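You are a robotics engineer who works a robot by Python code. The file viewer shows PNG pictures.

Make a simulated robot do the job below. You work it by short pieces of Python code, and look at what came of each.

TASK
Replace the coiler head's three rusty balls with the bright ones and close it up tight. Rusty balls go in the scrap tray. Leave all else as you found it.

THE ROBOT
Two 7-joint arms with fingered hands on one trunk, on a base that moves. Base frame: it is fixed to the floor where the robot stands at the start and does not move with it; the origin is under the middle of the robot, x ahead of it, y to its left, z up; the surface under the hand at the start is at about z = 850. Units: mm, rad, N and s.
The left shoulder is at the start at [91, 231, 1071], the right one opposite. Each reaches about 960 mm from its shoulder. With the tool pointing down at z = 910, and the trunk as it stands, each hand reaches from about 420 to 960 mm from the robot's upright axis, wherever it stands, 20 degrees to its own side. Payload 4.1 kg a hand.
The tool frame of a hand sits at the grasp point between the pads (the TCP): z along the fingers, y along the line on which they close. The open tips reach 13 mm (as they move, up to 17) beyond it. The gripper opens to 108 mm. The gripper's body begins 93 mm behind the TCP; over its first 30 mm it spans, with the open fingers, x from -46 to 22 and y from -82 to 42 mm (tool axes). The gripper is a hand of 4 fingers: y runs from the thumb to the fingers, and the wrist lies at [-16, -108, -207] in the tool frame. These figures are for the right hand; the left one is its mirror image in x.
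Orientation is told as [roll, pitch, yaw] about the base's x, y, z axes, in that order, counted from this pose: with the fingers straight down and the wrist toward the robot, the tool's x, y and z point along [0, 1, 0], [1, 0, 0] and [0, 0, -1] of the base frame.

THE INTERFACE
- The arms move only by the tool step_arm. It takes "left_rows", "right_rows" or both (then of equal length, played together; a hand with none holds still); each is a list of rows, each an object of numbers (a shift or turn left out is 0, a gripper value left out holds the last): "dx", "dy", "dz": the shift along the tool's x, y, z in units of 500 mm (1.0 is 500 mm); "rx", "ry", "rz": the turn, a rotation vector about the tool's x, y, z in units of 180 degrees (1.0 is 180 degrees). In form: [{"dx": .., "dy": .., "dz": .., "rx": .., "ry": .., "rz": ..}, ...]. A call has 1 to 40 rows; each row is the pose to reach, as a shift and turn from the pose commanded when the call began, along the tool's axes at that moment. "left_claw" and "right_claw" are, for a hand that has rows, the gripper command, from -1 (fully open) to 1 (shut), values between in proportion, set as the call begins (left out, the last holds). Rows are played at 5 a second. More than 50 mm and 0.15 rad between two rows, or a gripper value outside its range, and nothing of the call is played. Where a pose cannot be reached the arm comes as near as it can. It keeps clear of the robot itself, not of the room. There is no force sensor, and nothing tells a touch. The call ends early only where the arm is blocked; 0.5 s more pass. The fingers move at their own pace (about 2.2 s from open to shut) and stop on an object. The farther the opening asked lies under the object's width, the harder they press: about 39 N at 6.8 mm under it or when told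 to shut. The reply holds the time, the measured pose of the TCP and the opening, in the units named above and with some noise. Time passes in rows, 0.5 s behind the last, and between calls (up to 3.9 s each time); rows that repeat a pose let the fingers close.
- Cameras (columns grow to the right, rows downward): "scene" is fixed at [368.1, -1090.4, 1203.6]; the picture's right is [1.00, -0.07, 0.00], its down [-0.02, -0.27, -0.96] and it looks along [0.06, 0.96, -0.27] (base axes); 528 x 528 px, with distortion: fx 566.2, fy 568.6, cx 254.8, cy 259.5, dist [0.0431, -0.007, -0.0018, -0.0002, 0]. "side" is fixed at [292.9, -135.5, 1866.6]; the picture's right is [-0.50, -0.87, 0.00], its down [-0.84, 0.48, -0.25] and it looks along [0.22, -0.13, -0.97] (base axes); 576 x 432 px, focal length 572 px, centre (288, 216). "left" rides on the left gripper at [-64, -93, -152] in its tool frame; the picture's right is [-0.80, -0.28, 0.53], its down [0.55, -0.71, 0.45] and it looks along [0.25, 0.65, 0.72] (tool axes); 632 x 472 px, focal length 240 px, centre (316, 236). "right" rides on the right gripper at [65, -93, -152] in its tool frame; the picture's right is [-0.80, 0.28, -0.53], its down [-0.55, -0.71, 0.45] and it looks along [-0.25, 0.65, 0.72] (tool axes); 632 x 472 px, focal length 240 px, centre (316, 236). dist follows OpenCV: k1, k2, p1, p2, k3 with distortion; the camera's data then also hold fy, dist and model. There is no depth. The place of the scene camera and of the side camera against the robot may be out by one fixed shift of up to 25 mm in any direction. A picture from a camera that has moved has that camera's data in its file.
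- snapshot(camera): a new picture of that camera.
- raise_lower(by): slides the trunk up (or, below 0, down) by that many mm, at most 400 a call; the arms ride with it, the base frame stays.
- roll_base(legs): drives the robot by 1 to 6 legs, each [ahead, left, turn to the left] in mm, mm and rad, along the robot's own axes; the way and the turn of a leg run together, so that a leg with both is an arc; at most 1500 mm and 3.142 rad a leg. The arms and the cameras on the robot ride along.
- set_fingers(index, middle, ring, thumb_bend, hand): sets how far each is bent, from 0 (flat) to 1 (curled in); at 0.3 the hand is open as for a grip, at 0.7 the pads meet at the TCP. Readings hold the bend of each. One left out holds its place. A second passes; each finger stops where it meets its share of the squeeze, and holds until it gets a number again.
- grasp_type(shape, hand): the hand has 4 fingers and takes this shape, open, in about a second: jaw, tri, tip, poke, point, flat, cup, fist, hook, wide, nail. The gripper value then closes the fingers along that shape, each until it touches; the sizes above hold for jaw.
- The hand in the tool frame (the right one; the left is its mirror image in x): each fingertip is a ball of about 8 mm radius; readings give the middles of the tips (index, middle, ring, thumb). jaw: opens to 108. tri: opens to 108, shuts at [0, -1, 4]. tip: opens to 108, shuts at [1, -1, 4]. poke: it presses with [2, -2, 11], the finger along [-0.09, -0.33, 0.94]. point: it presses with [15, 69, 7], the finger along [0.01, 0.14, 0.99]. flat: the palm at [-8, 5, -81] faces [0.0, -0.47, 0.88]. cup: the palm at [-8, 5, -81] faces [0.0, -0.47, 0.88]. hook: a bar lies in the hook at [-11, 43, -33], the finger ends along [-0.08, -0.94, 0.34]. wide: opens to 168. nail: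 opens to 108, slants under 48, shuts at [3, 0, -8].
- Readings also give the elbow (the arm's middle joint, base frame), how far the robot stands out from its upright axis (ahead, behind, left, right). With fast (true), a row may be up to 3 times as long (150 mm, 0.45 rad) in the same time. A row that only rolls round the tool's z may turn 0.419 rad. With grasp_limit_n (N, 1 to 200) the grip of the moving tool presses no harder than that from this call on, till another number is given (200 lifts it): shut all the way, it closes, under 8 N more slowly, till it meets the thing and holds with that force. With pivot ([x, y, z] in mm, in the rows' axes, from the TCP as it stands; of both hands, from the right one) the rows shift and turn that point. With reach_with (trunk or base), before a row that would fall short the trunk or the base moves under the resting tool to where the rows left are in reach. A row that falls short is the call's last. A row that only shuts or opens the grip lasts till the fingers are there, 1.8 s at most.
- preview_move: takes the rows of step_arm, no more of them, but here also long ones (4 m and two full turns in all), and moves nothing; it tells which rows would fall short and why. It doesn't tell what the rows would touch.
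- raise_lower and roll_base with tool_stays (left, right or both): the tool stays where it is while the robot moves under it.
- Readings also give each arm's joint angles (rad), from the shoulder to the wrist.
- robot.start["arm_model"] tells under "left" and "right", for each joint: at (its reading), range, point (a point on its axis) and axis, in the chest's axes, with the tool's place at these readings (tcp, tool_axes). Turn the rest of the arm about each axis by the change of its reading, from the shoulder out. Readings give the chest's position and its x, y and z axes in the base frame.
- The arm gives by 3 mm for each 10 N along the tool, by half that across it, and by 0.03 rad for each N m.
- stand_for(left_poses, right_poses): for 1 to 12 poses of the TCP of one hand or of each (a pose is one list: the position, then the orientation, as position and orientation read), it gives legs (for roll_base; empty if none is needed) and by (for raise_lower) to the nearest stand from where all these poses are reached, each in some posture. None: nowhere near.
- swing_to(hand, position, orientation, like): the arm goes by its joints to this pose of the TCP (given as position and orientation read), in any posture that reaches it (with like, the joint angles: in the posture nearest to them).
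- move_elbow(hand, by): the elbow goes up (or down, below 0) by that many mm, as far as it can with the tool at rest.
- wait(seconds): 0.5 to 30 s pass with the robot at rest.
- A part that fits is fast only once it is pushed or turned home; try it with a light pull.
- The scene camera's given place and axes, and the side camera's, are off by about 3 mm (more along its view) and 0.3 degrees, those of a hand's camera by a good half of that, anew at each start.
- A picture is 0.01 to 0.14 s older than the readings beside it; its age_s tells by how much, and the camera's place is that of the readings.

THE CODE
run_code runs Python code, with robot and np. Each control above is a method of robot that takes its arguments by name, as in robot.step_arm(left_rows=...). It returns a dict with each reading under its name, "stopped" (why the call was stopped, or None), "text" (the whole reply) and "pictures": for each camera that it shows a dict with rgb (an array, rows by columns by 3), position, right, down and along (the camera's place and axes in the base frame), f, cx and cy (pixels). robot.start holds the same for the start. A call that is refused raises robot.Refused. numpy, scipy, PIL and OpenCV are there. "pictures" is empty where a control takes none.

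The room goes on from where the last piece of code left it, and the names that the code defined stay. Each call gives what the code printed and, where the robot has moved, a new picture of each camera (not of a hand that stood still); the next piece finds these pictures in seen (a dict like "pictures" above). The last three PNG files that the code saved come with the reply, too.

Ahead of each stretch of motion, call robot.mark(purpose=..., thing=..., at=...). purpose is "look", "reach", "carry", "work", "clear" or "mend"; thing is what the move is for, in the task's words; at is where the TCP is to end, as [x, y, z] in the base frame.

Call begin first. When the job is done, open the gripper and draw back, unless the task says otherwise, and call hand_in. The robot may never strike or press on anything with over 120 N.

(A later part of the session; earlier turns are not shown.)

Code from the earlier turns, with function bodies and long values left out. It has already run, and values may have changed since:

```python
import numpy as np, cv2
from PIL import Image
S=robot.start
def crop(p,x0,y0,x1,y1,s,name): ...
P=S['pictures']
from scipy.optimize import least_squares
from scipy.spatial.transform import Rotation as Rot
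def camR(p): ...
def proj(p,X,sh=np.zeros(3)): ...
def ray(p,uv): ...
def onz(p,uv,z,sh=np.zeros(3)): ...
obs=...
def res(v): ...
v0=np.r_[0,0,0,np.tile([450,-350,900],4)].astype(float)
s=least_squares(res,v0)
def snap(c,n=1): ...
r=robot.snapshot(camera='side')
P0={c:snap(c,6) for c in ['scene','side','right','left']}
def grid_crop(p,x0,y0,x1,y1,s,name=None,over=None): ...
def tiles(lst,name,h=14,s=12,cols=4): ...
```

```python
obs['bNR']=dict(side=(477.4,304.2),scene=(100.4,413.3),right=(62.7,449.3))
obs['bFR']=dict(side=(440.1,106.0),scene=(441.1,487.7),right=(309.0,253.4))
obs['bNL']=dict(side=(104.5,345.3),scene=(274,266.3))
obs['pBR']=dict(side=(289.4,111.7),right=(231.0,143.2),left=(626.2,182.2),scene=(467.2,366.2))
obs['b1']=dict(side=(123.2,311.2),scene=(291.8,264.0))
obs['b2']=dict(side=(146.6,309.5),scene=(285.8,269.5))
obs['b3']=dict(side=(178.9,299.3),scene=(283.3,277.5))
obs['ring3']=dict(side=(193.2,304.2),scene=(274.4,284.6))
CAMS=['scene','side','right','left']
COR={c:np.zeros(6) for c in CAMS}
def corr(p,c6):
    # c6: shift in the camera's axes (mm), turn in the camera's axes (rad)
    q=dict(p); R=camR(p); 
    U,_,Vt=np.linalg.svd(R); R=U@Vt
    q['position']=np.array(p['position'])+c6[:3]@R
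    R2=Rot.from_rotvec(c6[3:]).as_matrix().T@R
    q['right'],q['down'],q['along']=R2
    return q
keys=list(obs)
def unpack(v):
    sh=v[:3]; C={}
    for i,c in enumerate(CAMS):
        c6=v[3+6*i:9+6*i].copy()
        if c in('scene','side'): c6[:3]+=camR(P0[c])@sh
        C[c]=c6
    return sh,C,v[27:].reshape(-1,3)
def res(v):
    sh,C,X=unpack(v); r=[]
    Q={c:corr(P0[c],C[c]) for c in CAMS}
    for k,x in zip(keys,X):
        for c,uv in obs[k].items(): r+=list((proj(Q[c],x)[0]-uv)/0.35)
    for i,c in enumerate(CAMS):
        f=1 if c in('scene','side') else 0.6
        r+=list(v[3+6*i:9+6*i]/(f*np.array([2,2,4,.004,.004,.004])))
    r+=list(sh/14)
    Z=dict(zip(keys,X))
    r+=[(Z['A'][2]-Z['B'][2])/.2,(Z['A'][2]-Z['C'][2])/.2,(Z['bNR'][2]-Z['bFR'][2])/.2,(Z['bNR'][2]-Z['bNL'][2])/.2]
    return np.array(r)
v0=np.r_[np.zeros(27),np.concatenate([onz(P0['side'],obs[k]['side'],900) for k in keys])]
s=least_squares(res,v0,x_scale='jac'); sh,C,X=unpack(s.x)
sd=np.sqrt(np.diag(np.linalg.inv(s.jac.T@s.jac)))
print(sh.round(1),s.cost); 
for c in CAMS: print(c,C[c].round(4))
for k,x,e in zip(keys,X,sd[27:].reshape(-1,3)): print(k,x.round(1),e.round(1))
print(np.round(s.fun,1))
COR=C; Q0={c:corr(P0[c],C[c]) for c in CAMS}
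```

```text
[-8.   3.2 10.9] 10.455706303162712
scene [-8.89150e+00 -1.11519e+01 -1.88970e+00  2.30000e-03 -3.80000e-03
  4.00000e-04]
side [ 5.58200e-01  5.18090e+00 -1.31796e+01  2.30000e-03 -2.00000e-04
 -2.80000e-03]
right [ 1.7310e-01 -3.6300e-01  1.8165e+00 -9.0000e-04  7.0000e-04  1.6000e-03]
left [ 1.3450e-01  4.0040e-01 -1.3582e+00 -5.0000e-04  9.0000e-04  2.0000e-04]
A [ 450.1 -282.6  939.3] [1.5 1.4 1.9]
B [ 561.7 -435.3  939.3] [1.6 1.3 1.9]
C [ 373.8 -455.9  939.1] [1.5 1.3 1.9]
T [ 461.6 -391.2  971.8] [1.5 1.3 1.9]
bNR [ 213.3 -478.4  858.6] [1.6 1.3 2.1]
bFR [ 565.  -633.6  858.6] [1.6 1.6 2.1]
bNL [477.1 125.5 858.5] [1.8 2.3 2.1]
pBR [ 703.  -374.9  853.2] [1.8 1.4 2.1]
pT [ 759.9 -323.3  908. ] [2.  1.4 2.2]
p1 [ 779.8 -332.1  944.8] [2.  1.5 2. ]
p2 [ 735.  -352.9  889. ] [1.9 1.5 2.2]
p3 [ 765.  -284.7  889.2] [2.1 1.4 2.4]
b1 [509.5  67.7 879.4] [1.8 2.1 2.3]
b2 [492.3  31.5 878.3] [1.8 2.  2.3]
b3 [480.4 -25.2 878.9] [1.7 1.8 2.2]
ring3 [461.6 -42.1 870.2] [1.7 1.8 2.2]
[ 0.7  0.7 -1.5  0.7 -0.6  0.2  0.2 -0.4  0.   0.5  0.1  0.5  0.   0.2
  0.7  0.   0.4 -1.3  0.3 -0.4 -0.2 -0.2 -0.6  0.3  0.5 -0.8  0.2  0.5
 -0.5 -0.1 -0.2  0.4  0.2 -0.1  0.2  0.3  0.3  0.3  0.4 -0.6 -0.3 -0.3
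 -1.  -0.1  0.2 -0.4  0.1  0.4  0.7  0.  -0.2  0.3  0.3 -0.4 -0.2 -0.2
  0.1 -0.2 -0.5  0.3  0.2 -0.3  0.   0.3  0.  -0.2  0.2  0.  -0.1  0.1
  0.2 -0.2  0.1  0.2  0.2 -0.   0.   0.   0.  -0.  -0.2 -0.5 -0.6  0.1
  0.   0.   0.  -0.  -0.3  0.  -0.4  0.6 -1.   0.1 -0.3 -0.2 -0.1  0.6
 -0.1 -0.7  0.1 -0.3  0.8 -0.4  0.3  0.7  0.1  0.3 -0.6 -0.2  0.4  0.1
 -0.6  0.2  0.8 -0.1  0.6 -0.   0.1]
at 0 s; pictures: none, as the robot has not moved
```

```python
Z=dict(zip(keys,X)); H=np.mean([Z[k] for k in 'ABC'],0); print(H,[np.linalg.norm((Z[k]-H)[:2]) for k in 'ABC'],[np.degrees(np.arctan2(*(Z[k]-H)[1::-1])) for k in 'ABC'])
sc=Q0['scene']
def cs(x,y): return (190+x/7,250+y/7)
def rad(p,c,uv):
    d=ray(p,uv)[:2]; d=d/np.linalg.norm(d); w=np.array(c[:2])-p['position'][:2]; return abs(d[0]*w[1]-d[1]*w[0])
def zfront(p,c,r,uv):
    d=ray(p,uv); o=p['position']; w=o[:2]-np.array(c[:2]); a=d[:2]@d[:2]; b=w@d[:2]; cc=w@w-r*r
    t=(-b-np.sqrt(b*b-a*cc))/a; return o[2]+t*d[2]
def part(n,c,l,r_,y,xs,ys):
    a,b=rad(sc,c,cs(l,y)),rad(sc,c,cs(r_,y)); r=(a+b)/2
    print(n,'r',round(a,1),round(b,1),'z',[round(zfront(sc,c,r,cs(xs,q)),1) for q in ys])
part('nutC',Z['C'],227,401,650,314,[655,717])
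part('discC',Z['C'],168,461,730,314,[775,815])
part('postC',Z['C'],255,375,860,314,[928])
part('nutB',Z['B'],1269,1442,570,1355,[578,643])
part('discB',Z['B'],1207,1492,660,1352,[692,732])
part('postB',Z['B'],1280,1398,790,1340,[845])
part('hub',H,658,881,500,770,[448,637])
part('trumpet',H,677,872,340,774,[345,400])
part('base',H,97,1448,790,780,[1085,1133])
for r in (86,88,90): print('plate',r,[round(zfront(sc,H,r,cs(780,q)),1) for q in (806,852)], 'cage',[round(zfront(sc,H,r,cs(780,q)),1) for q in (928,952)])
def circ(c,r,z,n=90):
    t=np.linspace(0,2*np.pi,n,endpoint=False); return np.c_[c[0]+r*np.cos(t),c[1]+r*np.sin(t),np.full(n,z)]
```

```text
[ 461.85683423 -391.28704447  939.23788021] [np.float64(109.32339160871027), np.float64(109.11901056118319), np.float64(109.26772709186133)] [np.float64(96.1692395277217), np.float64(-23.802662710271413), np.float64(-143.72391315314707)]
nutC r 15.0 15.0 z [np.float64(939.5), np.float64(928.2)]
discC r 25.5 25.3 z [np.float64(922.6), np.float64(915.3)]
postC r 10.8 10.2 z [np.float64(886.6)]
nutB r 15.0 15.1 z [np.float64(939.6), np.float64(927.3)]
discB r 25.1 24.8 z [np.float64(922.3), np.float64(914.8)]
postB r 10.8 10.1 z [np.float64(886.0)]
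hub r 21.1 21.0 z [np.float64(951.8), np.float64(914.5)]
trumpet r 17.9 18.5 z [np.float64(970.7), np.float64(960.1)]
base r 128.4 127.5 z [np.float64(883.6), np.float64(875.0)]
plate 86 [np.float64(912.2), np.float64(903.6)] cage [np.float64(889.4), np.float64(884.9)]
plate 88 [np.float64(913.2), np.float64(904.6)] cage [np.float64(890.4), np.float64(885.9)]
plate 90 [np.float64(914.1), np.float64(905.6)] cage [np.float64(891.5), np.float64(887.0)]
at 0 s; pictures: none, as the robot has not moved
```

```python
def model(H,posts):
    L=[(circ(H,89,913.7,160),(255,0,0)),(circ(H,128,883.5,160),(255,0,0)),(circ(H,21,952,40),(255,0,255)),(circ(H,18,971,40),(255,0,255))]
    for c in posts: L+=[(circ(c,15,939.4,30),(255,0,0)),(circ(c,25,922.6,40),(0,255,255))]
    return L
M=model(H,[Z[k] for k in 'ABC'])
grid_crop(Q0['right'],10,110,270,320,6,'a.png',[(proj(Q0['right'],x),c) for x,c in M])
grid_crop(Q0['side'],280,115,450,290,7,'b.png',[(proj(Q0['side'],x),c) for x,c in M])
# tray
for uv in [(339,253),(417.5,238),(428,305),(339,311)]: print(onz(Q0['left'],uv,890).round(0))
for uv in [(347.5,261),(416.5,247.5)]: print(onz(Q0['left'],uv,861).round(0))
print(onz(Q0['scene'],cs(1418,338),858.6),onz(Q0['right'],(94,51),858.6),onz(Q0['right'],(149,56),858.6))
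for uv in [(110.2,299),(207,289),(208.7,317.2),(111,327.7)]: print('rack',onz(Q0['side'],uv,868).round(0))
```

```text
[815. -33. 890.]
[ 761. -150.  890.]
[ 674. -110.  890.]
[725.   4. 890.]
[811. -34. 861.]
[ 764. -142.  861.]
[ 677.88302673 -102.87706368  858.6       ] [ 681.69067002 -106.4751921   858.6       ] [ 767.05421336 -144.6791485   858.6       ]
rack [543.  81. 868.]
rack [474. -75. 868.]
rack [429. -55. 868.]
rack [497. 101. 868.]
at 0 s; pictures: a.png, b.png
```

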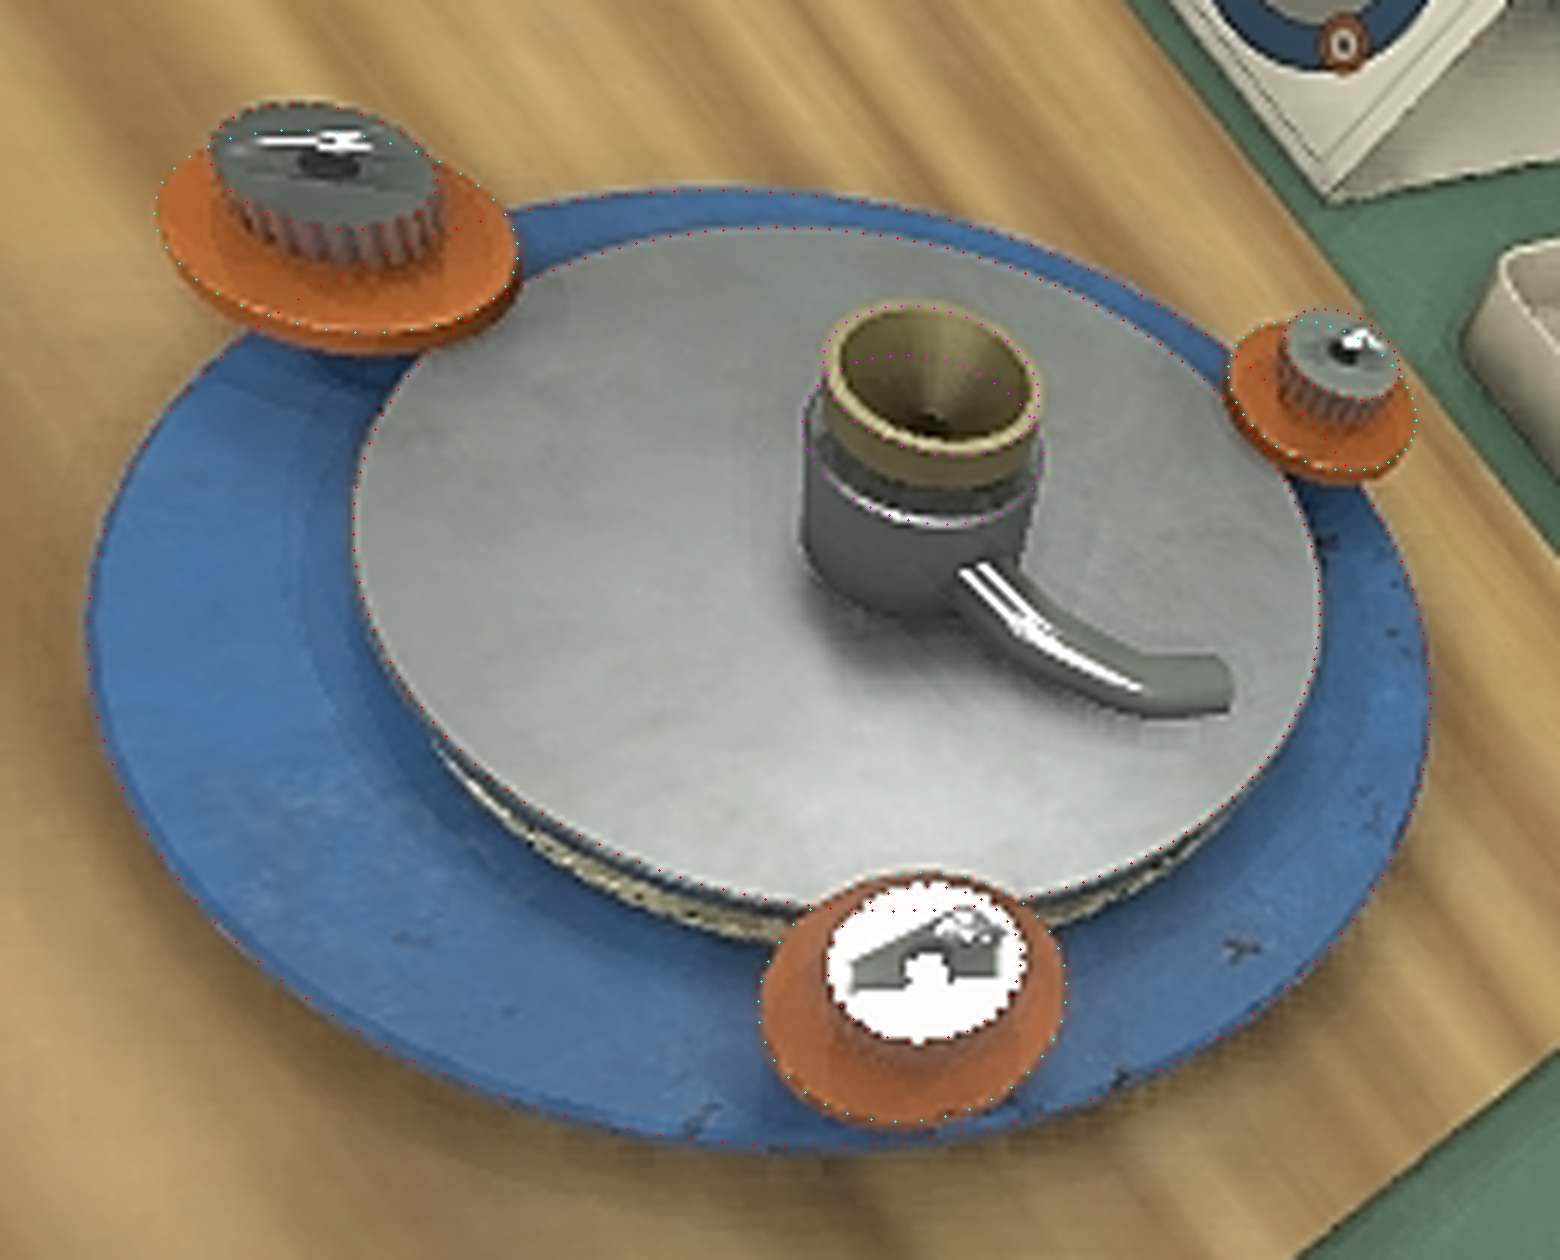

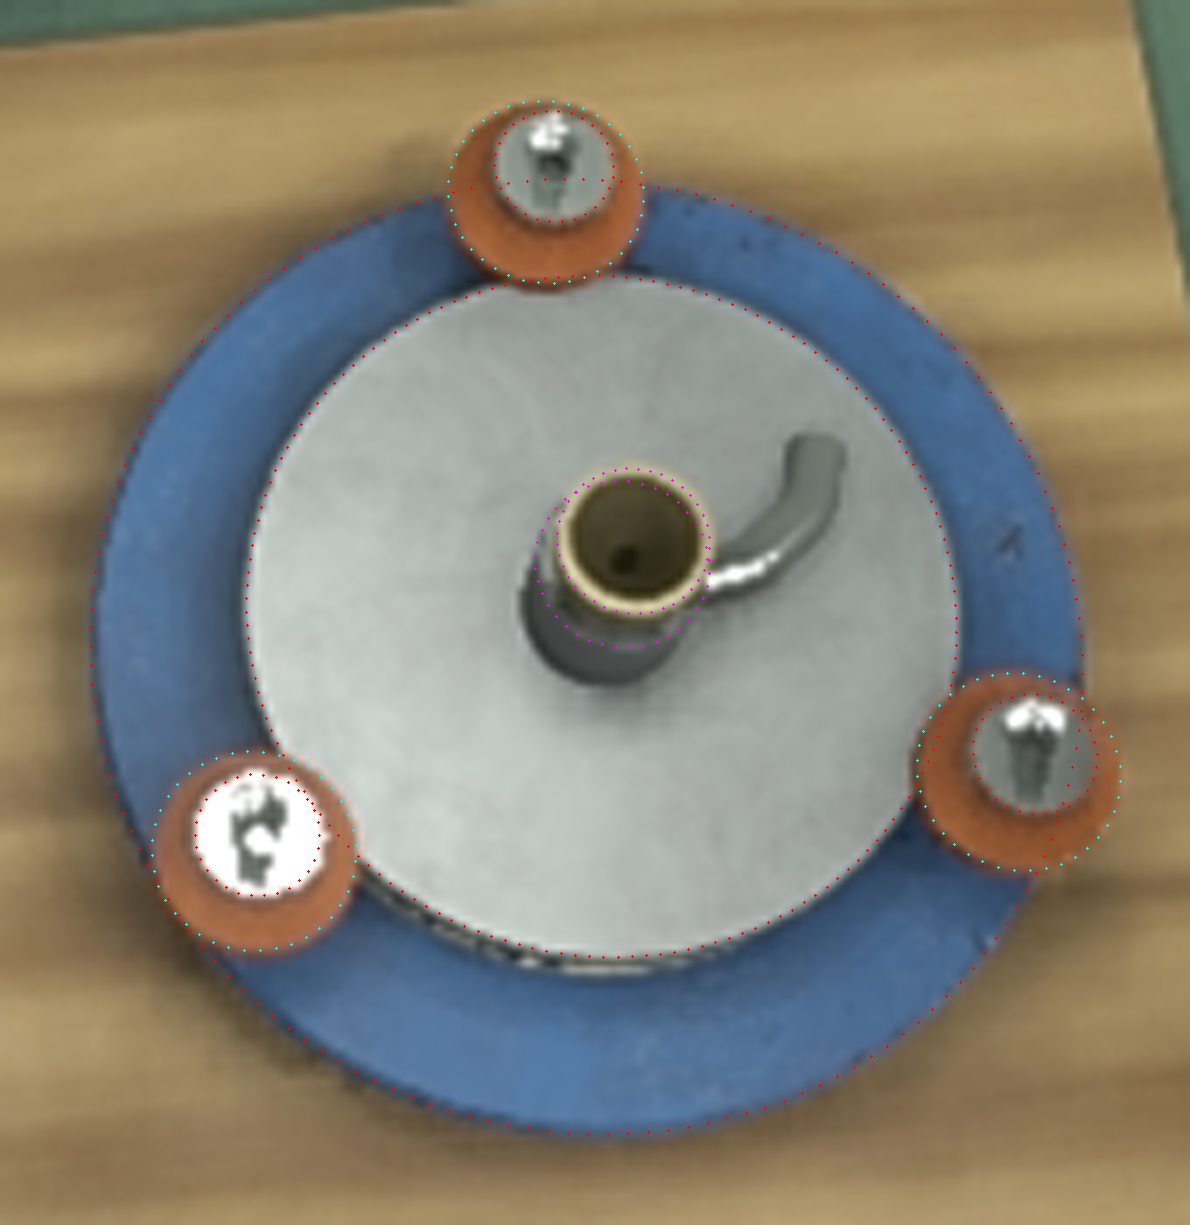

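```python
R0=np.array([[0,1,0],[1,0,0],[0,0,-1.]]).T
def Rof(o): return Rot.from_euler('xyz',o).as_matrix()@R0
def oof(R): return Rot.from_matrix(R@R0.T).as_euler('xyz')
def Ry(yaw_deg): return Rof([0,0,np.radians(yaw_deg)])
AM=S['arm_model']; CH=np.array(S['chest position']); CA=np.array(S['chest axes']).T
def fk(h,q,ch=None,ca=None,full=False):
    m=AM[h]; R=np.eye(3); t=np.zeros(3); pts=[];axs=[]
    for i in range(7):
        a=np.array(m['axis'][i]); a/=np.linalg.norm(a); p=np.array(m['point'][i])
        pts.append(R@p+t); axs.append(R@a)
        Ri=Rot.from_rotvec(a*(q[i]-m['at'][i])).as_matrix()
        t=R@(p-Ri@p)+t; R=R@Ri
    ch=CH if ch is None else ch; ca=CA if ca is None else ca
    p=ca@(R@np.array(m['tcp'])+t)+ch; Rt=ca@R@np.array(m['tool_axes']).T
    if full: return p,Rt,np.array(pts)@ca.T+ch,np.array(axs)@ca.T
    return p,Rt
for h in('left','right'):
    p,R=fk(h,S[h+'_joint angles']); print(p.round(1),oof(R).round(3),S[h+'_position'])
def ik(h,p,R,q0,ch=None,it=60):
    rg=np.array(AM[h]['range']); q=np.array(q0,float)
    for k in range(it):
        pp,RR,pts,axs=fk(h,q,ch,full=True)
        e=np.r_[(p-pp)/300,Rot.from_matrix(R@RR.T).as_rotvec()]
        if np.linalg.norm(e)<1e-4 and k>3: break
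        J=np.vstack([np.cross(axs,pp-pts).T/300,axs.T])
        free=np.ones(7,bool)
        for _ in range(3):
            Jf=J*free; dq=Jf.T@np.linalg.solve(Jf@Jf.T+1e-4*np.eye(6),e)
            mid=(rg.mean(1)-q)/(rg[:,1]-rg[:,0]); g=0.3*np.sign(mid)*np.abs(2*mid)**6*(k<it-20)
            dq+= (np.eye(7)-np.linalg.pinv(Jf)@Jf)@(g*free)
            bad=((q+dq<rg[:,0]+.03)|(q+dq>rg[:,1]-.03))&free
            if not bad.any(): break
            free&=~bad
        dq*=free; dq*=min(1,0.3/(np.abs(dq).max()+1e-9)); q=q+dq
    return q,np.linalg.norm(e)
for h in('right','left'):
  for k in 'ABC':
    p=np.r_[Z[k][:2],934]; q0,e=ik(h,p,Ry(0 if h=='right' else -40),S[h+'_joint angles'],it=150); out=[]
    for sg in(1,-1):
        q=q0; y=0 if h=='right' else -40
        while abs(y)<400:
            q2,e=ik(h,p,Ry(y+10*sg),q)
            if e>3e-3: break
            q=q2;y+=10*sg
        out.append((y,q.round(2)))
    print(h,k,q0.round(2),out)
```

```text
[ 668.1  -53.2 1068.7] [-0.001 -0.001  0.   ] [672.2, -56.2, 1066.6]
[ 364.  -562.6 1087.8] [-0.002 -0.003 -0.001] [367.6, -565.9, 1084.6]
right A [-0.28  1.46  1.18  2.13  1.7  -1.8   0.53] [(0, array([-0.28,  1.46,  1.18,  2.13,  1.7 , -1.8 ,  0.53])), (0, array([-0.28,  1.46,  1.18,  2.13,  1.7 , -1.8 ,  0.53]))]
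right B [-0.43  2.21  0.26  2.15  1.39 -0.59  0.99] [(90, array([-1.12,  2.39,  0.99,  1.34,  2.78, -1.33, -1.55])), (-110, array([-1.12,  2.53,  1.09,  1.8 ,  1.75, -1.77,  2.69]))]
right C [-0.28  1.46  1.18  2.13  1.7  -1.8   0.45] [(0, array([-0.28,  1.46,  1.18,  2.13,  1.7 , -1.8 ,  0.45])), (0, array([-0.28,  1.46,  1.18,  2.13,  1.7 , -1.8 ,  0.45]))]
left A [ 1.94  0.2  -1.31  1.49 -1.82  1.18 -2.02] [(70, array([ 2.31, -0.31, -1.86,  0.59, -0.98,  1.9 , -0.79])), (-70, array([ 1.84,  0.26, -1.31,  1.44, -1.57,  0.94, -2.72]))]
left B [ 2.05 -0.37 -1.5   0.22 -1.29  1.01 -2.8 ] [(-40, array([ 2.05, -0.37, -1.5 ,  0.22, -1.29,  1.01, -2.8 ])), (-40, array([ 2.05, -0.37, -1.5 ,  0.22, -1.29,  1.01, -2.8 ]))]
left C [ 2.18 -0.27 -1.31  0.89 -1.65  1.13 -2.11] [(-20, array([ 2.32, -0.36, -1.39,  0.75, -1.56,  1.26, -1.84])), (-70, array([ 2.04, -0.21, -1.29,  0.91, -1.47,  0.93, -2.76]))]
at 0 s; pictures: none, as the robot has not moved
```

```python
CMD={h:(np.array(S[h+'_position'],float),Rof([0,0,0])) for h in('left','right')}
def rows_for(h,poses,base=None):
    p0,Rb=base or CMD[h]; rows=[]
    for p,R in poses:
        d=Rb.T@(np.array(p)-p0)/500; w=Rot.from_matrix(Rb.T@R).as_rotvec()/np.pi
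        rows.append(dict(dx=float(d[0]),dy=float(d[1]),dz=float(d[2]),rx=float(w[0]),ry=float(w[1]),rz=float(w[2])))
    return rows
def prev(h,poses):
    try: r=robot.preview_move(**{h+'_rows':rows_for(h,poses)}); return r['text']
    except robot.Refused as e: return 'REFUSED '+str(e)
for k in 'ABC':
    p=np.r_[Z[k][:2],934]
    for sg in(1,-1):
        print(k,sg,prev('right',[(p+[0,0,80],Ry(0)),(p,Ry(0))]+[(p,Ry(sg*15*i)) for i in range(1,13)]))
```

```text
A 1 right hand would fall short: row 1, 2, 3, 4 (row 1: joint 4 at its end (1 is at the shoulder); short by 54.0 mm and 0.0 rad; another posture of the arm reaches the last pose; with reach_with the robot looks for a place from which the rows are in reach)
right fingertips at the last pose, as now bent (base frame): [[388.0, -290.0, 932.0], [387.0, -271.0, 932.0], [387.0, -253.0, 936.0], [510.0, -274.0, 934.0]]
A -1 right hand would fall short: row 1, 2, 3, 4, 5, 6, 7, 8, 9, 10, 11, 12, 13, 14 (row 1: joint 4 at its end (1 is at the shoulder); short by 54.0 mm and 0.0 rad; another posture of the arm reaches the last pose; with reach_with the robot looks for a place from which the rows are in reach)
right fingertips at the last pose, as now bent (base frame): [[388.0, -290.0, 932.0], [387.0, -271.0, 932.0], [387.0, -253.0, 936.0], [510.0, -274.0, 934.0]]
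B 1 right hand would fall short: row 11, 12, 13, 14 (row 11: joint 1, 2 at its end (1 is at the shoulder); short by 1.0 mm and 0.279 rad; another posture of the arm reaches the last pose; with reach_with the robot looks for a place from which the rows are in reach)
right fingertips at the last pose, as now bent (base frame): [[500.0, -443.0, 932.0], [499.0, -424.0, 932.0], [499.0, -406.0, 936.0], [622.0, -427.0, 934.0]]
B -1 right hand would fall short: row 11, 12, 13, 14 (row 11: joint 1, 2 at its end (1 is at the shoulder); short by 1.0 mm and 0.244 rad; another posture of the arm reaches the last pose; with reach_with the robot looks for a place from which the rows are in reach)
right fingertips at the last pose, as now bent (base frame): [[500.0, -443.0, 932.0], [499.0, -424.0, 932.0], [499.0, -406.0, 936.0], [622.0, -427.0, 934.0]]
C 1 right hand would fall short: row 2, 3 (row 2: joint 1, 4 at its end (1 is at the shoulder); short by 51.0 mm and 0.0 rad; another posture of the arm reaches the last pose; with reach_with the robot looks for a place from which the rows are in reach)
right fingertips at the last pose, as now bent (base frame): [[312.0, -464.0, 932.0], [311.0, -445.0, 932.0], [311.0, -427.0, 936.0], [434.0, -448.0, 934.0]]
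C -1 right hand would fall short: row 2, 3, 4, 5, 6, 7, 8, 9, 10, 11, 12, 13, 14 (row 2: joint 1, 4 at its end (1 is at the shoulder); short by 51.0 mm and 0.0 rad; another posture of the arm reaches the last pose; with reach_with the robot looks for a place from which the rows are in reach)
right fingertips at the last pose, as now bent (base frame): [[312.0, -464.0, 932.0], [311.0, -445.0, 932.0], [311.0, -427.0, 936.0], [434.0, -448.0, 934.0]]
at 0 s; pictures: scene, side
```

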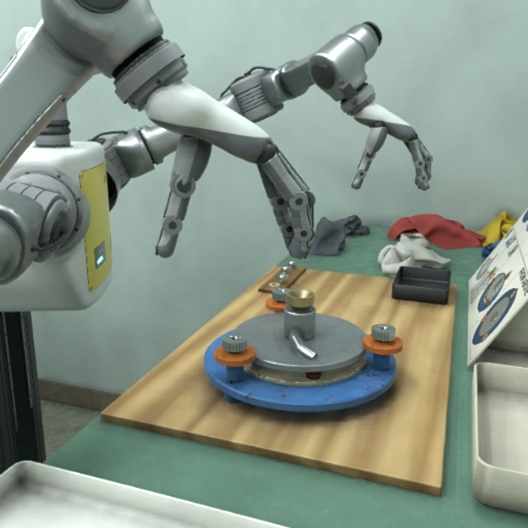

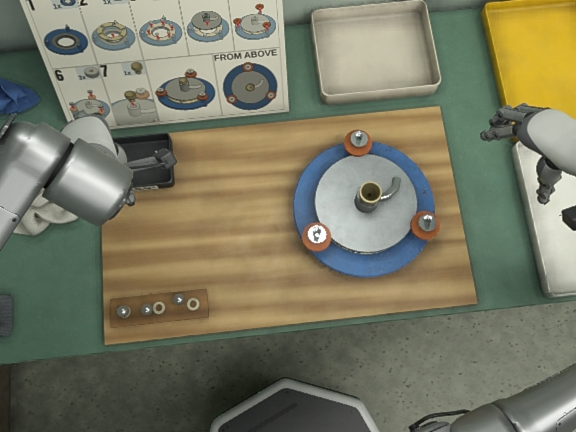

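```python
def rv(a,t):
    K=np.array([[0,-a[2],a[1]],[a[2],0,-a[0]],[-a[1],a[0],0]]); return np.eye(3)+np.sin(t)*K+(1-np.cos(t))*K@K
AX={h:np.array(AM[h]['axis'])/np.linalg.norm(AM[h]['axis'],axis=1)[:,None] for h in AM}; PT={h:np.array(AM[h]['point']) for h in AM}
def fk(h,q,ch=None,ca=None,full=False):
    m=AM[h]; R=np.eye(3); t=np.zeros(3); pts=[];axs=[]
    for i in range(7):
        a=AX[h][i]; p=PT[h][i]; pts.append(R@p+t); axs.append(R@a)
        Ri=rv(a,q[i]-m['at'][i]); t=R@(p-Ri@p)+t; R=R@Ri
    ch=CH if ch is None else ch; ca=CA if ca is None else ca
    p=ca@(R@np.array(m['tcp'])+t)+ch; Rt=ca@R@np.array(m['tool_axes']).T
    if full: return p,Rt,np.array(pts)@ca.T+ch,np.array(axs)@ca.T
    return p,Rt
def ik(h,p,R,q0,ch=None,it=40,ca=None):
    rg=np.array(AM[h]['range']); q=np.array(q0,float); lo=rg[:,0]+.05; hi=rg[:,1]-.05
    for k in range(it):
        pp,RR,pts,axs=fk(h,q,ch,ca,full=True)
        e=np.r_[(p-pp)/300,Rot.from_matrix(R@RR.T).as_rotvec()]
        if np.linalg.norm(e)<3e-4 and k>2: break
        J=np.vstack([np.cross(axs,pp-pts).T/300,axs.T]); free=np.ones(7)
        mid=2*(rg.mean(1)-q)/(rg[:,1]-rg[:,0]); g=0.2*np.sign(mid)*np.abs(mid)**4*(k<it//2)
        for _ in range(3):
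            Jf=J*free; Ji=Jf.T@np.linalg.inv(Jf@Jf.T+3e-4*np.eye(6)); dq=Ji@e+(np.eye(7)-Ji@Jf)@(g*free)
            dq*=min(1,0.25/(np.abs(dq).max()+1e-9))
            bad=(((q<=lo+1e-6)&(dq<0))|((q>=hi-1e-6)&(dq>0)))&(free>0)
            if not bad.any(): break
            free[bad]=0
        q=np.clip(q+dq,lo,hi)
    return q,np.linalg.norm(e)
def yawrange(h,p,ch,y0,q0=None,ca=None):
    q0,e=ik(h,p,Ry(y0),S[h+'_joint angles'] if q0 is None else q0,ch,it=100,ca=ca); out=[]
    if e>3e-3: return None
    for sg in(-1,1):
        q=q0; y=y0
        while abs(y)<400:
            q2,e=ik(h,p,Ry(y+10*sg),q,ch,ca=ca)
            if e>3e-3 or np.abs(q2-q).max()>.7: break
            q=q2;y+=10*sg
        out.append(y)
    return out
pts={k:np.r_[Z[k][:2],934] for k in 'ABC'}; pts.update(tray=np.array([720,-90,890.]),b3=Z['b3'],b1=Z['b1'],H=np.r_[H[:2],900])
for back in (0,100):
  for up in(0,120,200,280,360):
    ch=CH+[-back,0,up]
    print(back,up,'R',{k:yawrange('right',p,ch,0 if k not in('tray','b1','b3') else 50) for k,p in pts.items()})
    print('        L',{k:yawrange('left',p,ch,-50 if k not in('tray','b1','b3') else -30) for k,p in pts.items()})
```

```text
0 0 R {'A': None, 'B': [-100, 90], 'C': None, 'tray': None, 'b3': None, 'b1': None, 'H': None}
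        L {'A': [-70, 70], 'B': None, 'C': [-70, -20], 'tray': [-40, 70], 'b3': [-70, 290], 'b1': [-50, 300], 'H': [-70, 0]}
0 120 R {'A': None, 'B': [-110, 210], 'C': None, 'tray': None, 'b3': None, 'b1': None, 'H': [-30, 110]}
        L {'A': [-80, 60], 'B': None, 'C': [-70, -50], 'tray': [-40, 60], 'b3': [-70, 400], 'b1': [-60, 400], 'H': [-70, -10]}
0 200 R {'A': None, 'B': [-110, 210], 'C': [-10, 230], 'tray': [-110, 120], 'b3': None, 'b1': None, 'H': [0, 10]}
        L {'A': [-80, 40], 'B': None, 'C': None, 'tray': [-40, 60], 'b3': [-160, 400], 'b1': [-130, 400], 'H': [-70, -30]}
0 280 R {'A': None, 'B': [-110, 210], 'C': [-100, 40], 'tray': [-100, 110], 'b3': None, 'b1': None, 'H': [-100, 260]}
        L {'A': [-80, 20], 'B': None, 'C': None, 'tray': [-40, 40], 'b3': [-150, 310], 'b1': [-130, 320], 'H': [-60, -40]}
0 360 R {'A': None, 'B': [-200, 200], 'C': [-260, 40], 'tray': [-80, 90], 'b3': None, 'b1': None, 'H': [-230, 400]}
        L {'A': [-70, 10], 'B': None, 'C': None, 'tray': [-30, 20], 'b3': [-140, 310], 'b1': [-120, 330], 'H': None}
100 0 R {'A': [-50, 100], 'B': [-50, 50], 'C': [-130, 210], 'tray': None, 'b3': None, 'b1': None, 'H': [-80, 80]}
        L {'A': [-60, 50], 'B': None, 'C': [-60, -30], 'tray': None, 'b3': [-50, 300], 'b1': [-40, 310], 'H': [-50, -10]}
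100 120 R {'A': [-10, 70], 'B': [-160, 180], 'C': [-100, 220], 'tray': None, 'b3': None, 'b1': None, 'H': [-100, 220]}
        L {'A': [-60, 40], 'B': None, 'C': [-60, -50], 'tray': None, 'b3': [-60, 300], 'b1': [-50, 300], 'H': [-50, -20]}
100 200 R {'A': None, 'B': [-130, 180], 'C': [-100, 220], 'tray': None, 'b3': None, 'b1': None, 'H': [-100, 220]}
        L {'A': [-60, 30], 'B': None, 'C': None, 'tray': None, 'b3': [-60, 290], 'b1': [-50, 300], 'H': [-50, -40]}
100 280 R {'A': None, 'B': [-140, 120], 'C': [-110, 220], 'tray': [-50, 50], 'b3': None, 'b1': None, 'H': [-210, 220]}
        L {'A': [-60, 20], 'B': None, 'C': None, 'tray': None, 'b3': [-130, 290], 'b1': [-120, 300], 'H': None}
100 360 R {'A': None, 'B': [-140, 90], 'C': [-230, 230], 'tray': None, 'b3': None, 'b1': None, 'H': [-200, 210]}
        L {'A': [-60, 10], 'B': None, 'C': None, 'tray': None, 'b3': [-120, 110], 'b1': [-110, 130], 'H': None}
at 0 s; pictures: none, as the robot has not moved
```

```python
import re,time
def short_rows(t):
    m=re.search(r'would fall short: row ([\d, ]+)',t)
    if t.startswith('REFUSED'): return [-1]
    return [int(x) for x in m.group(1).replace(' ','').strip(',').split(',')] if m else []
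def emu(p,yaw,st):
    bx,by,th,up=st; Rz=Rot.from_euler('z',-th,degrees=True).as_matrix()
    return Rz@(np.array(p)-[bx,by,up]),yaw-th
def prange(h,p,y0,st,n=22):
    out=[]
    for sg in(-1,1):
        pp,y=emu(p,y0,st)
        L=[(pp+[0,0,60],Ry(y)),(pp,Ry(y))]+[(pp,Ry(y+sg*15*i)) for i in range(1,n+1)]
        sr=short_rows(prev(h,L))
        if sr and sr[0]<=2: return None
        out.append(y0+sg*15*((sr[0]-3) if sr else n))
    return out
t0=time.time()
for th,back in((0,0),(-24,0),(-24,50)):
  for up in(0,100,200,300):
    st=(-back*.916,back*.4,th,up)
    print(th,back,up,{k:prange('right',np.r_[Z[k][:2],941],th+20,st) for k in 'ABC'},round(time.time()-t0))
```

```text
0 0 0 {'A': None, 'B': [-145, 170], 'C': [20, 170]} 13
0 0 100 {'A': None, 'B': [-145, 170], 'C': [20, 170]} 25
0 0 200 {'A': None, 'B': [-115, 170], 'C': [-25, 170]} 34
0 0 300 {'A': None, 'B': [-310, 350], 'C': [-115, 170]} 46
-24 0 0 {'A': None, 'B': None, 'C': [-79, 101]} 52
-24 0 100 {'A': None, 'B': None, 'C': [-64, 71]} 58
-24 0 200 {'A': None, 'B': [-139, 146], 'C': [-109, 146]} 64
-24 0 300 {'A': None, 'B': [-169, 116], 'C': [-109, 146]} 72
-24 50 0 {'A': None, 'B': None, 'C': [-64, 71]} 77
-24 50 100 {'A': None, 'B': None, 'C': [-109, 146]} 82
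-24 50 200 {'A': None, 'B': [-154, 101], 'C': [-109, 146]} 88
-24 50 300 {'A': None, 'B': [-139, 86], 'C': [-109, 146]} 98
at 0 s; pictures: scene, side
```

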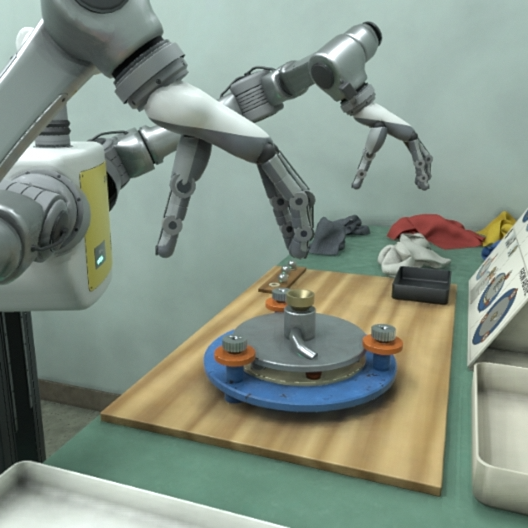

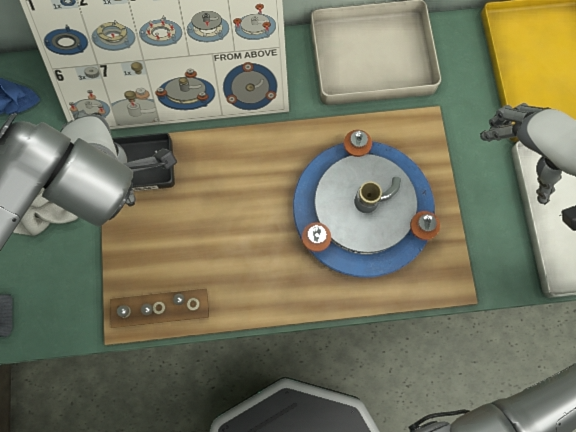

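```python
def prev2(R_=None,L_=None):
    kw={}
    n=max(len(R_ or []),len(L_ or []))
    if R_: kw['right_rows']=rows_for('right',R_+[R_[-1]]*(n-len(R_)))
    if L_: kw['left_rows']=rows_for('left',L_+[L_[-1]]*(n-len(L_)))
    try: return robot.preview_move(**kw)['text']
    except robot.Refused as e: return 'REFUSED '+str(e)
st=(0,0,-24,200)
pp,y=emu(np.r_[Z['A'][:2],941],-4,st)
print(prev('right',[(pp+[0,0,60],Ry(y)),(pp,Ry(y))]))
LA=[(np.array([600,300,1066.]),Ry(0))]
print(prev2([CMD['right'],(pp+[0,0,60],Ry(y)),(pp,Ry(y))],LA))
def prange(p,y0,st,n=22,why=False):
    out=[]
    for sg in(-1,1):
        pp,y=emu(p,y0,st)
        L=[CMD['right'],(pp+[0,0,60],Ry(y)),(pp,Ry(y))]+[(pp,Ry(y+sg*15*i)) for i in range(1,n+1)]
        t=prev2(L,LA); sr=short_rows(t)
        if why: print(t[:230])
        if sr and sr[0]<=3: return None
        out.append(y0+sg*15*((sr[0]-4) if sr else n))
    return out
t0=time.time()
for th,back in((-24,0),(-24,60)):
  for up in(0,150,250,330):
    st=(-back*.916,back*.4,th,up)
    print(th,back,up,{k:prange(np.r_[Z[k][:2],941],th+24,st) for k in 'ABC'},round(time.time()-t0))
```

```text
right hand would fall short: row 1, 2 (row 1: joint 1, 4 at its end (1 is at the shoulder); short by 366.0 mm and 0.227 rad; another posture of the arm reaches the last pose; with reach_with the robot looks for a place from which the rows are in reach)
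right fingertips at the last pose, as now bent (base frame): [[579.0, -45.0, 739.0], [587.0, -62.0, 739.0], [593.0, -79.0, 743.0], [470.0, -101.0, 741.0]]
right hand would fall short: row 2, 3 (row 2: joint 1, 4 at its end (1 is at the shoulder); short by 366.0 mm and 0.227 rad; another posture of the arm reaches the last pose; with reach_with the robot looks for a place from which the rows are in reach)
left fingertips at the last pose, as now bent (base frame): [[660.0, 292.0, 1063.0], [661.0, 311.0, 1063.0], [661.0, 329.0, 1067.0], [538.0, 308.0, 1065.0]]
right fingertips at the last pose, as now bent (base frame): [[579.0, -45.0, 739.0], [587.0, -62.0, 739.0], [593.0, -79.0, 743.0], [470.0, -101.0, 741.0]]
-24 0 0 {'A': None, 'B': None, 'C': [-75, 105]} 9
-24 0 150 {'A': None, 'B': [-165, 150], 'C': [-105, 150]} 18
-24 0 250 {'A': None, 'B': [-135, 150], 'C': [-105, 150]} 28
-24 0 330 {'A': None, 'B': [-165, 105], 'C': [-105, 150]} 40
-24 60 0 {'A': None, 'B': None, 'C': [-60, 75]} 49
-24 60 150 {'A': None, 'B': None, 'C': [-120, 150]} 59
-24 60 250 {'A': None, 'B': [-135, 75], 'C': [-120, 150]} 72
-24 60 330 {'A': None, 'B': [-120, 75], 'C': [-120, 150]} 90
at 0 s; pictures: scene, side
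```

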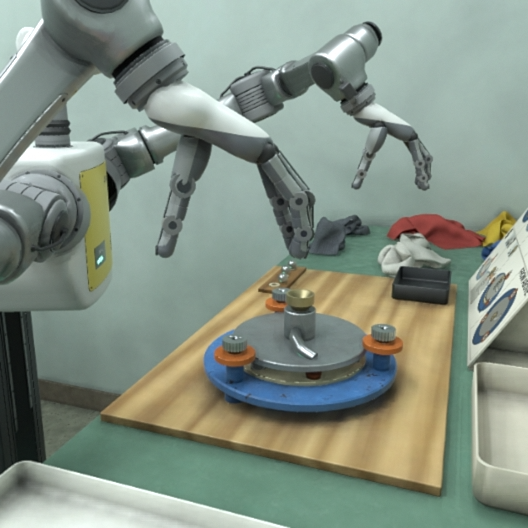

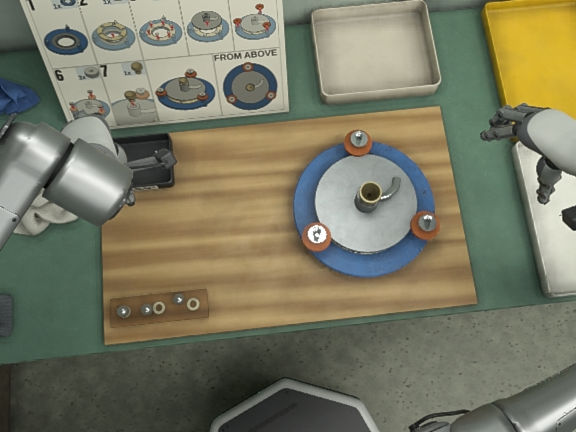

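```python
def stand(st):
    bx,by,th,up=st; Rz=Rot.from_euler('z',th,degrees=True).as_matrix()
    return Rz@CH+[bx,by,up],Rz@CA
def sweep(h,p,y0,q0,st,lim=300):
    ch,ca=stand(st)
    q0,e=ik(h,p,Ry(y0),q0,ch,it=80,ca=ca)
    if e>3e-3: return None
    out=[];qs=[]
    for sg in(-1,1):
        q=q0; y=y0
        while abs(y-y0)<lim:
            q2,e=ik(h,p,Ry(y+10*sg),q,ch,ca=ca,it=20)
            if e>3e-3 or np.abs(q2-q).max()>.6: break
            q=q2;y+=10*sg
        out.append(y);qs.append(q.round(1))
    return out,q0.round(2),qs
seeds=[[1.3,0.8,1.0,1.6,1.8,-1.2,1.2],[1.3,0.8,1.0,1.6,-1.3,1.2,-1.9],[1.0,1.0,0.5,1.8,1.5,-1.0,1.0],[1.9,1.0,1.9,1.8,0.5,-1,1]]
for th,back in((0,0),(-24,0)):
  for up in(0,150,300):
    st=(-back*.916,back*.4,th,up)
    for k in 'ABC':
        R_=[sweep('right',np.r_[Z[k][:2],941],th+24,s_,st) for s_ in seeds]
        print(th,up,k,[r and r[0] for r in R_],R_[0] and R_[0][1:])
```

```text
0 0 A [None, [-276, 34], None, None] None
0 0 B [[-136, 204], None, [-136, 204], [-76, 284]] (array([ 0.42,  1.32,  0.05,  2.08,  1.45, -1.44,  0.24]), [array([ 2.2,  1.1, -2.4,  1.7,  2.1, -1.6,  3. ]), array([ 1.9,  1.2, -1.9,  1.6,  2.1, -2. , -2.9])])
0 0 C [[24, 214], None, [24, 214], None] (array([-0.3 ,  1.24,  0.89,  2.45,  1.68, -1.55,  0.22]), [array([-0.3,  1.2,  0.9,  2.5,  1.7, -1.6,  0.2]), array([ 2.2,  1.7, -2.1,  2.3,  2.1, -2. , -2.8])])
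0 150 A [[14, 104], [-276, 34], [14, 104], None] (array([-0.97,  2.28,  0.34,  2.43,  0.15, -0.44,  1.76]), [array([-0.9,  2.4,  0.3,  2.5,  0.1, -0.6,  2. ]), array([-1.1,  2.5,  0.4,  1.9, -0. ,  0.8,  0.9])])
0 150 B [[-106, 214], None, [-106, 214], [-76, 264]] (array([ 0.21,  0.98,  0.07,  2.08,  1.11, -1.43,  0.08]), [array([ 1.3,  1.3, -1.4,  2. ,  1.3, -1.9,  2.8]), array([ 1.4,  1.2, -1.5,  1.7,  1.8, -1.9, -3. ])])
0 150 C [[24, 224], None, [24, 224], None] (array([-0.8 ,  1.37,  0.57,  2.46,  1.28, -0.87,  0.17]), [array([-0.8,  1.4,  0.6,  2.5,  1.3, -0.9,  0.2]), array([ 1. ,  1.6, -1.1,  2.4,  1.7, -1.9, -2.8])])
0 300 A [[-96, 284], [-276, 44], [-96, 284], None] (array([-0.1 ,  0.42, -0.13,  2.37,  0.48, -1.5 ,  0.01]), [array([ 0.2, -0.3,  0. ,  1.9, -1.1, -2. ,  1.3]), array([ 1.6,  0.8, -2.4,  2.4,  1. , -1.4, -3. ])])
0 300 B [[-206, 204], [-276, 54], [-206, 204], None] (array([ 0.14,  0.55,  0.16,  1.9 ,  0.79, -1.45, -0.29]), [array([ 1.3,  0.1,  1.8,  0.8, -1.5, -2. ,  2.8]), array([ 1.1,  1. , -1.4,  1.5,  1.6, -1.8, -2.9])])
0 300 C [[-256, 254], None, [-256, 254], [-56, 54]] (array([-0.34,  0.54,  0.38,  2.3 ,  0.94, -1.44, -0.34]), [array([ 1.4,  0.2,  2.2,  1.6, -1.5, -1.8,  2.9]), array([ 1.4,  1.3, -2.3,  2.4,  1. , -1.4, -3. ])])
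-24 0 A [[-140, 230], [-300, 30], [-140, 230], None] (array([ 1.29,  0.97, -0.95,  2.43,  1.1 , -1.54,  1.26]), [array([ 2.5,  0.3, -2.3,  1.7,  2.7, -1.4,  3. ]), array([ 1.9,  0.6, -1.5,  1.9,  2.1, -2. , -2.9])])
-24 0 B [[-170, 130], [-160, 0], [-170, 130], [-20, 100]] (array([ 1.12,  0.9 , -0.7 ,  1.91,  1.1 , -1.47,  0.67]), [array([ 2. ,  0.3, -2.5,  0.8,  2.7, -1.9,  3. ]), array([ 1.8,  0.6, -1.7,  0.7,  2.6, -2. , -2.1])])
-24 0 C [[-10, 210], [-300, 10], [-10, 210], [0, 230]] (array([ 0.75,  1.31, -0.37,  2.43,  1.29, -1.43,  0.78]), [array([ 0.8,  1.3, -0.4,  2.5,  1.2, -1.5,  1. ]), array([ 1.9,  1.1, -1.6,  2. ,  2.1, -2. , -2.9])])
-24 150 A [[-80, 240], [-300, 30], [-80, 240], None] (array([ 0.8 ,  0.73, -0.91,  2.38,  0.61, -1.62,  1.05]), [array([ 1.7,  0.6, -1.7,  2.2,  1.3, -1.8,  2.9]), array([ 1.7,  0.5, -1.7,  2. ,  1.8, -1.8, -2.9])])
-24 150 B [[-160, 190], [-300, 0], [-160, 190], None] (array([ 0.74,  0.6 , -0.5 ,  1.87,  0.71, -1.5 ,  0.45]), [array([ 1.9,  0.3, -2.4,  0.9,  2.5, -1.6,  3. ]), array([ 1.6,  0.4, -1.6,  0.9,  2. , -2. , -3. ])])
-24 150 C [[-100, 220], [-300, 10], [-100, 220], [0, 200]] (array([ 0.37,  0.98, -0.35,  2.4 ,  0.85, -1.46,  0.59]), [array([ 1.4,  1.1, -1.6,  2.3,  1.3, -1.9,  2.9]), array([ 1.6,  1. , -1.7,  2.1,  1.8, -1.8, -2.9])])
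-24 300 A [[-90, 240], [-300, 100], [-90, 240], None] (array([ 0.23,  0.19, -0.58,  2.1 ,  0.11, -1.55,  0.32]), [array([ 0.3, -0.3, -0.4,  1.6, -0.9, -2. ,  1.4]), array([ 1.5,  0.4, -1.8,  1.8,  1.6, -1.6, -2.9])])
-24 300 B [[-160, 120], [-160, 10], [-160, 120], None] (array([ 0.49,  0.19, -0.23,  1.64,  0.34, -1.39,  0.01]), [array([ 1.3, -0.1,  0.5,  0.2, -0.6, -1.9,  2.6]), array([ 1.2,  0.3, -0.9,  0.4,  1.6, -1.8, -2.2])])
-24 300 C [[-120, 230], [-300, 10], [-120, 230], None] (array([ 0.09,  0.36, -0.15,  2.18,  0.45, -1.52, -0.  ]), [array([ 0.4, -0.3,  0.1,  1.6, -1. , -1.9,  1.4]), array([ 1.5,  0.8, -2. ,  2. ,  1.5, -1.5, -3. ])])
at 0 s; pictures: none, as the robot has not moved
```

```python
TH=-23.7; en=np.array([np.cos(np.radians(TH)),np.sin(np.radians(TH)),0]); el=np.array([-en[1],en[0],0])
def T(n,l,z): return n*en+l*el+[0,0,z]
def nl(p): return np.array([np.dot(p[:2],en[:2]),np.dot(p[:2],el[:2])]).round(1)
print({k:nl(Z[k]) for k in Z},nl(H),nl(np.array([743,-72.])))
sR=[0.8,0.8,-0.5,2.1,0.8,-1.5,0.6]; sL=[0.8,0.8,0.5,2.1,-0.8,1.5,-0.6]
for st in[(0,0,TH,130),(0,0,TH,200),(-37,16,TH,150)]:
    print(st)
    for n_,p in dict(A=np.r_[Z['A'][:2],941],B=np.r_[Z['B'][:2],941],C=np.r_[Z['C'][:2],941],s1=T(500,20,875),s2=T(580,20,875),s3=T(660,20,875),hold=T(580,-450,1020)).items():
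        r=sweep('right',p,10,sR,st); print('  R',n_,r and r[:2])
    for n_,p in dict(h1=T(650,-173,900),h2=T(580,-243,900),h3=T(510,-173,900),h4=T(580,-103,900),tray=T(700,225,890),b1=Z['b1'],b3=Z['b3']).items():
        r=sweep('left',p,-50,sL,st); print('  L',n_,r and r[:2])
```

```text
{'A': array([525.7, -77.8]), 'B': array([ 689.3, -172.8]), 'C': array([ 525.5, -267.3]), 'T': array([ 579.9, -172.7]), 'bNR': array([ 387.6, -352.3]), 'bFR': array([ 772.1, -353.1]), 'bNL': array([386.4, 306.7]), 'pBR': array([794.4, -60.7]), 'pT': array([825.7,   9.4]), 'p1': array([847.5,   9.3]), 'p2': array([814.8, -27.7]), 'p3': array([814.9,  46.8]), 'b1': array([439.3, 266.8]), 'b2': array([438.1, 226.7]), 'b3': array([450., 170.]), 'ring3': array([439.6, 147. ])} [ 580.2 -172.6] [709.3 232.7]
(0, 0, -23.7, 130)
  R A ([-80, 240], array([ 0.81,  0.77, -0.84,  2.39,  0.75, -1.54,  0.88]))
  R B ([-160, 190], array([ 0.84,  0.77, -0.62,  1.87,  0.95, -1.35,  0.38]))
  R C ([-40, 220], array([ 0.41,  1.1 , -0.34,  2.39,  1.05, -1.34,  0.46]))
  R s1 ([-70, 250], array([ 0.75,  0.47, -1.02,  2.27,  0.45, -1.62,  0.92]))
  R s2 ([-90, 230], array([ 0.82,  0.46, -0.94,  2.04,  0.55, -1.48,  0.79]))
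  R s3 ([-150, 140], array([ 0.91,  0.43, -0.89,  1.78,  0.63, -1.35,  0.65]))
  R hold ([-160, 170], array([ 0.4 ,  1.32, -0.05,  1.95,  1.52, -1.32, -0.04]))
  L h1 ([-70, 40], array([ 1.59,  0.3 , -1.47,  1.22, -2.01,  0.96, -2.17]))
  L h2 ([-80, 30], array([ 1.67,  0.15, -1.49,  1.25, -2.05,  1.04, -1.96]))
  L h3 ([-90, 250], array([ 1.64,  0.31, -1.48,  1.68, -2.18,  1.19, -1.72]))
  L h4 ([-80, 250], array([ 1.53,  0.5 , -1.43,  1.65, -2.16,  1.1 , -1.96]))
  L tray ([-50, 130], array([ 1.12,  1.06, -1.15,  1.46, -1.78,  0.82, -2.93]))
  L b1 ([-60, 250], array([ 0.42,  1.44, -0.57,  2.3 , -2.09,  0.95, -2.56]))
  L b3 ([-80, 250], array([ 0.75,  1.17, -0.82,  2.35, -2.26,  1.22, -2.29]))
(0, 0, -23.7, 200)
  R A ([-80, 240], array([ 0.62,  0.67, -0.84,  2.31,  0.56, -1.5 ,  0.74]))
  R B ([-160, 190], array([ 0.74,  0.73, -0.67,  1.82,  0.86, -1.25,  0.34]))
  R C ([-100, 220], array([ 0.31,  1.03, -0.43,  2.33,  0.89, -1.24,  0.4 ]))
  R s1 ([-60, 250], array([ 0.61,  0.44, -1.06,  2.16,  0.31, -1.49,  0.83]))
  R s2 ([-70, 220], array([ 0.7 ,  0.43, -0.98,  1.94,  0.43, -1.36,  0.73]))
  R s3 ([-90, 120], array([ 0.81,  0.39, -0.93,  1.69,  0.53, -1.24,  0.61]))
  R hold ([-140, 180], array([ 0.31,  1.27, -0.12,  1.96,  1.43, -1.2 , -0.08]))
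  L h1 ([-70, 30], array([ 1.52,  0.24, -1.54,  1.15, -2.09,  0.87, -2.13]))
  L h2 ([-80, 20], array([ 1.58,  0.09, -1.56,  1.19, -2.14,  0.97, -1.92]))
  L h3 ([-90, 250], array([ 1.54,  0.26, -1.56,  1.63, -2.3 ,  1.14, -1.68]))
  L h4 ([-80, 110], array([ 1.44,  0.45, -1.49,  1.6 , -2.28,  1.04, -1.92]))
  L tray ([-50, 120], array([ 1.12,  1.02, -1.31,  1.39, -1.79,  0.65, -2.91]))
  L b1 ([-70, 250], array([ 0.37,  1.35, -0.69,  2.24, -2.27,  0.87, -2.55]))
  L b3 ([-80, 250], array([ 0.62,  1.1 , -0.87,  2.28, -2.44,  1.14, -2.32]))
(-37, 16, -23.7, 150)
  R A ([-90, 230], array([ 0.75,  0.68, -0.76,  2.24,  0.71, -1.53,  0.72]))
  R B ([-160, 110], array([ 0.88,  0.71, -0.65,  1.7 ,  0.95, -1.29,  0.29]))
  R C ([-110, 210], array([ 0.47,  1.03, -0.4 ,  2.25,  1.02, -1.32,  0.39]))
  R s1 ([-80, 240], array([ 0.75,  0.46, -0.99,  2.13,  0.46, -1.51,  0.84]))
  R s2 ([-100, 210], array([ 0.83,  0.44, -0.93,  1.89,  0.56, -1.39,  0.71]))
  R s3 ([-120, 100], array([ 0.93,  0.39, -0.89,  1.61,  0.65, -1.26,  0.57]))
  R hold ([-170, 170], array([ 0.52,  1.25, -0.18,  1.83,  1.47, -1.31, -0.09]))
  L h1 ([-70, 20], array([ 1.55,  0.24, -1.47,  1.03, -1.96,  0.89, -2.32]))
  L h2 ([-80, 20], array([ 1.62,  0.11, -1.5 ,  1.09, -2.03,  0.97, -2.09]))
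  L h3 ([-90, 80], array([ 1.6 ,  0.31, -1.5 ,  1.56, -2.18,  1.1 , -1.83]))
  L h4 ([-80, 80], array([ 1.52,  0.47, -1.46,  1.5 , -2.13,  1.  , -2.06]))
  L tray None
  L b1 ([-60, 250], array([ 0.56,  1.39, -0.73,  2.17, -2.1 ,  0.89, -2.6 ]))
  L b3 ([-70, 250], array([ 0.8 ,  1.14, -0.91,  2.21, -2.27,  1.12, -2.34]))
at 0 s; pictures: none, as the robot has not moved
```

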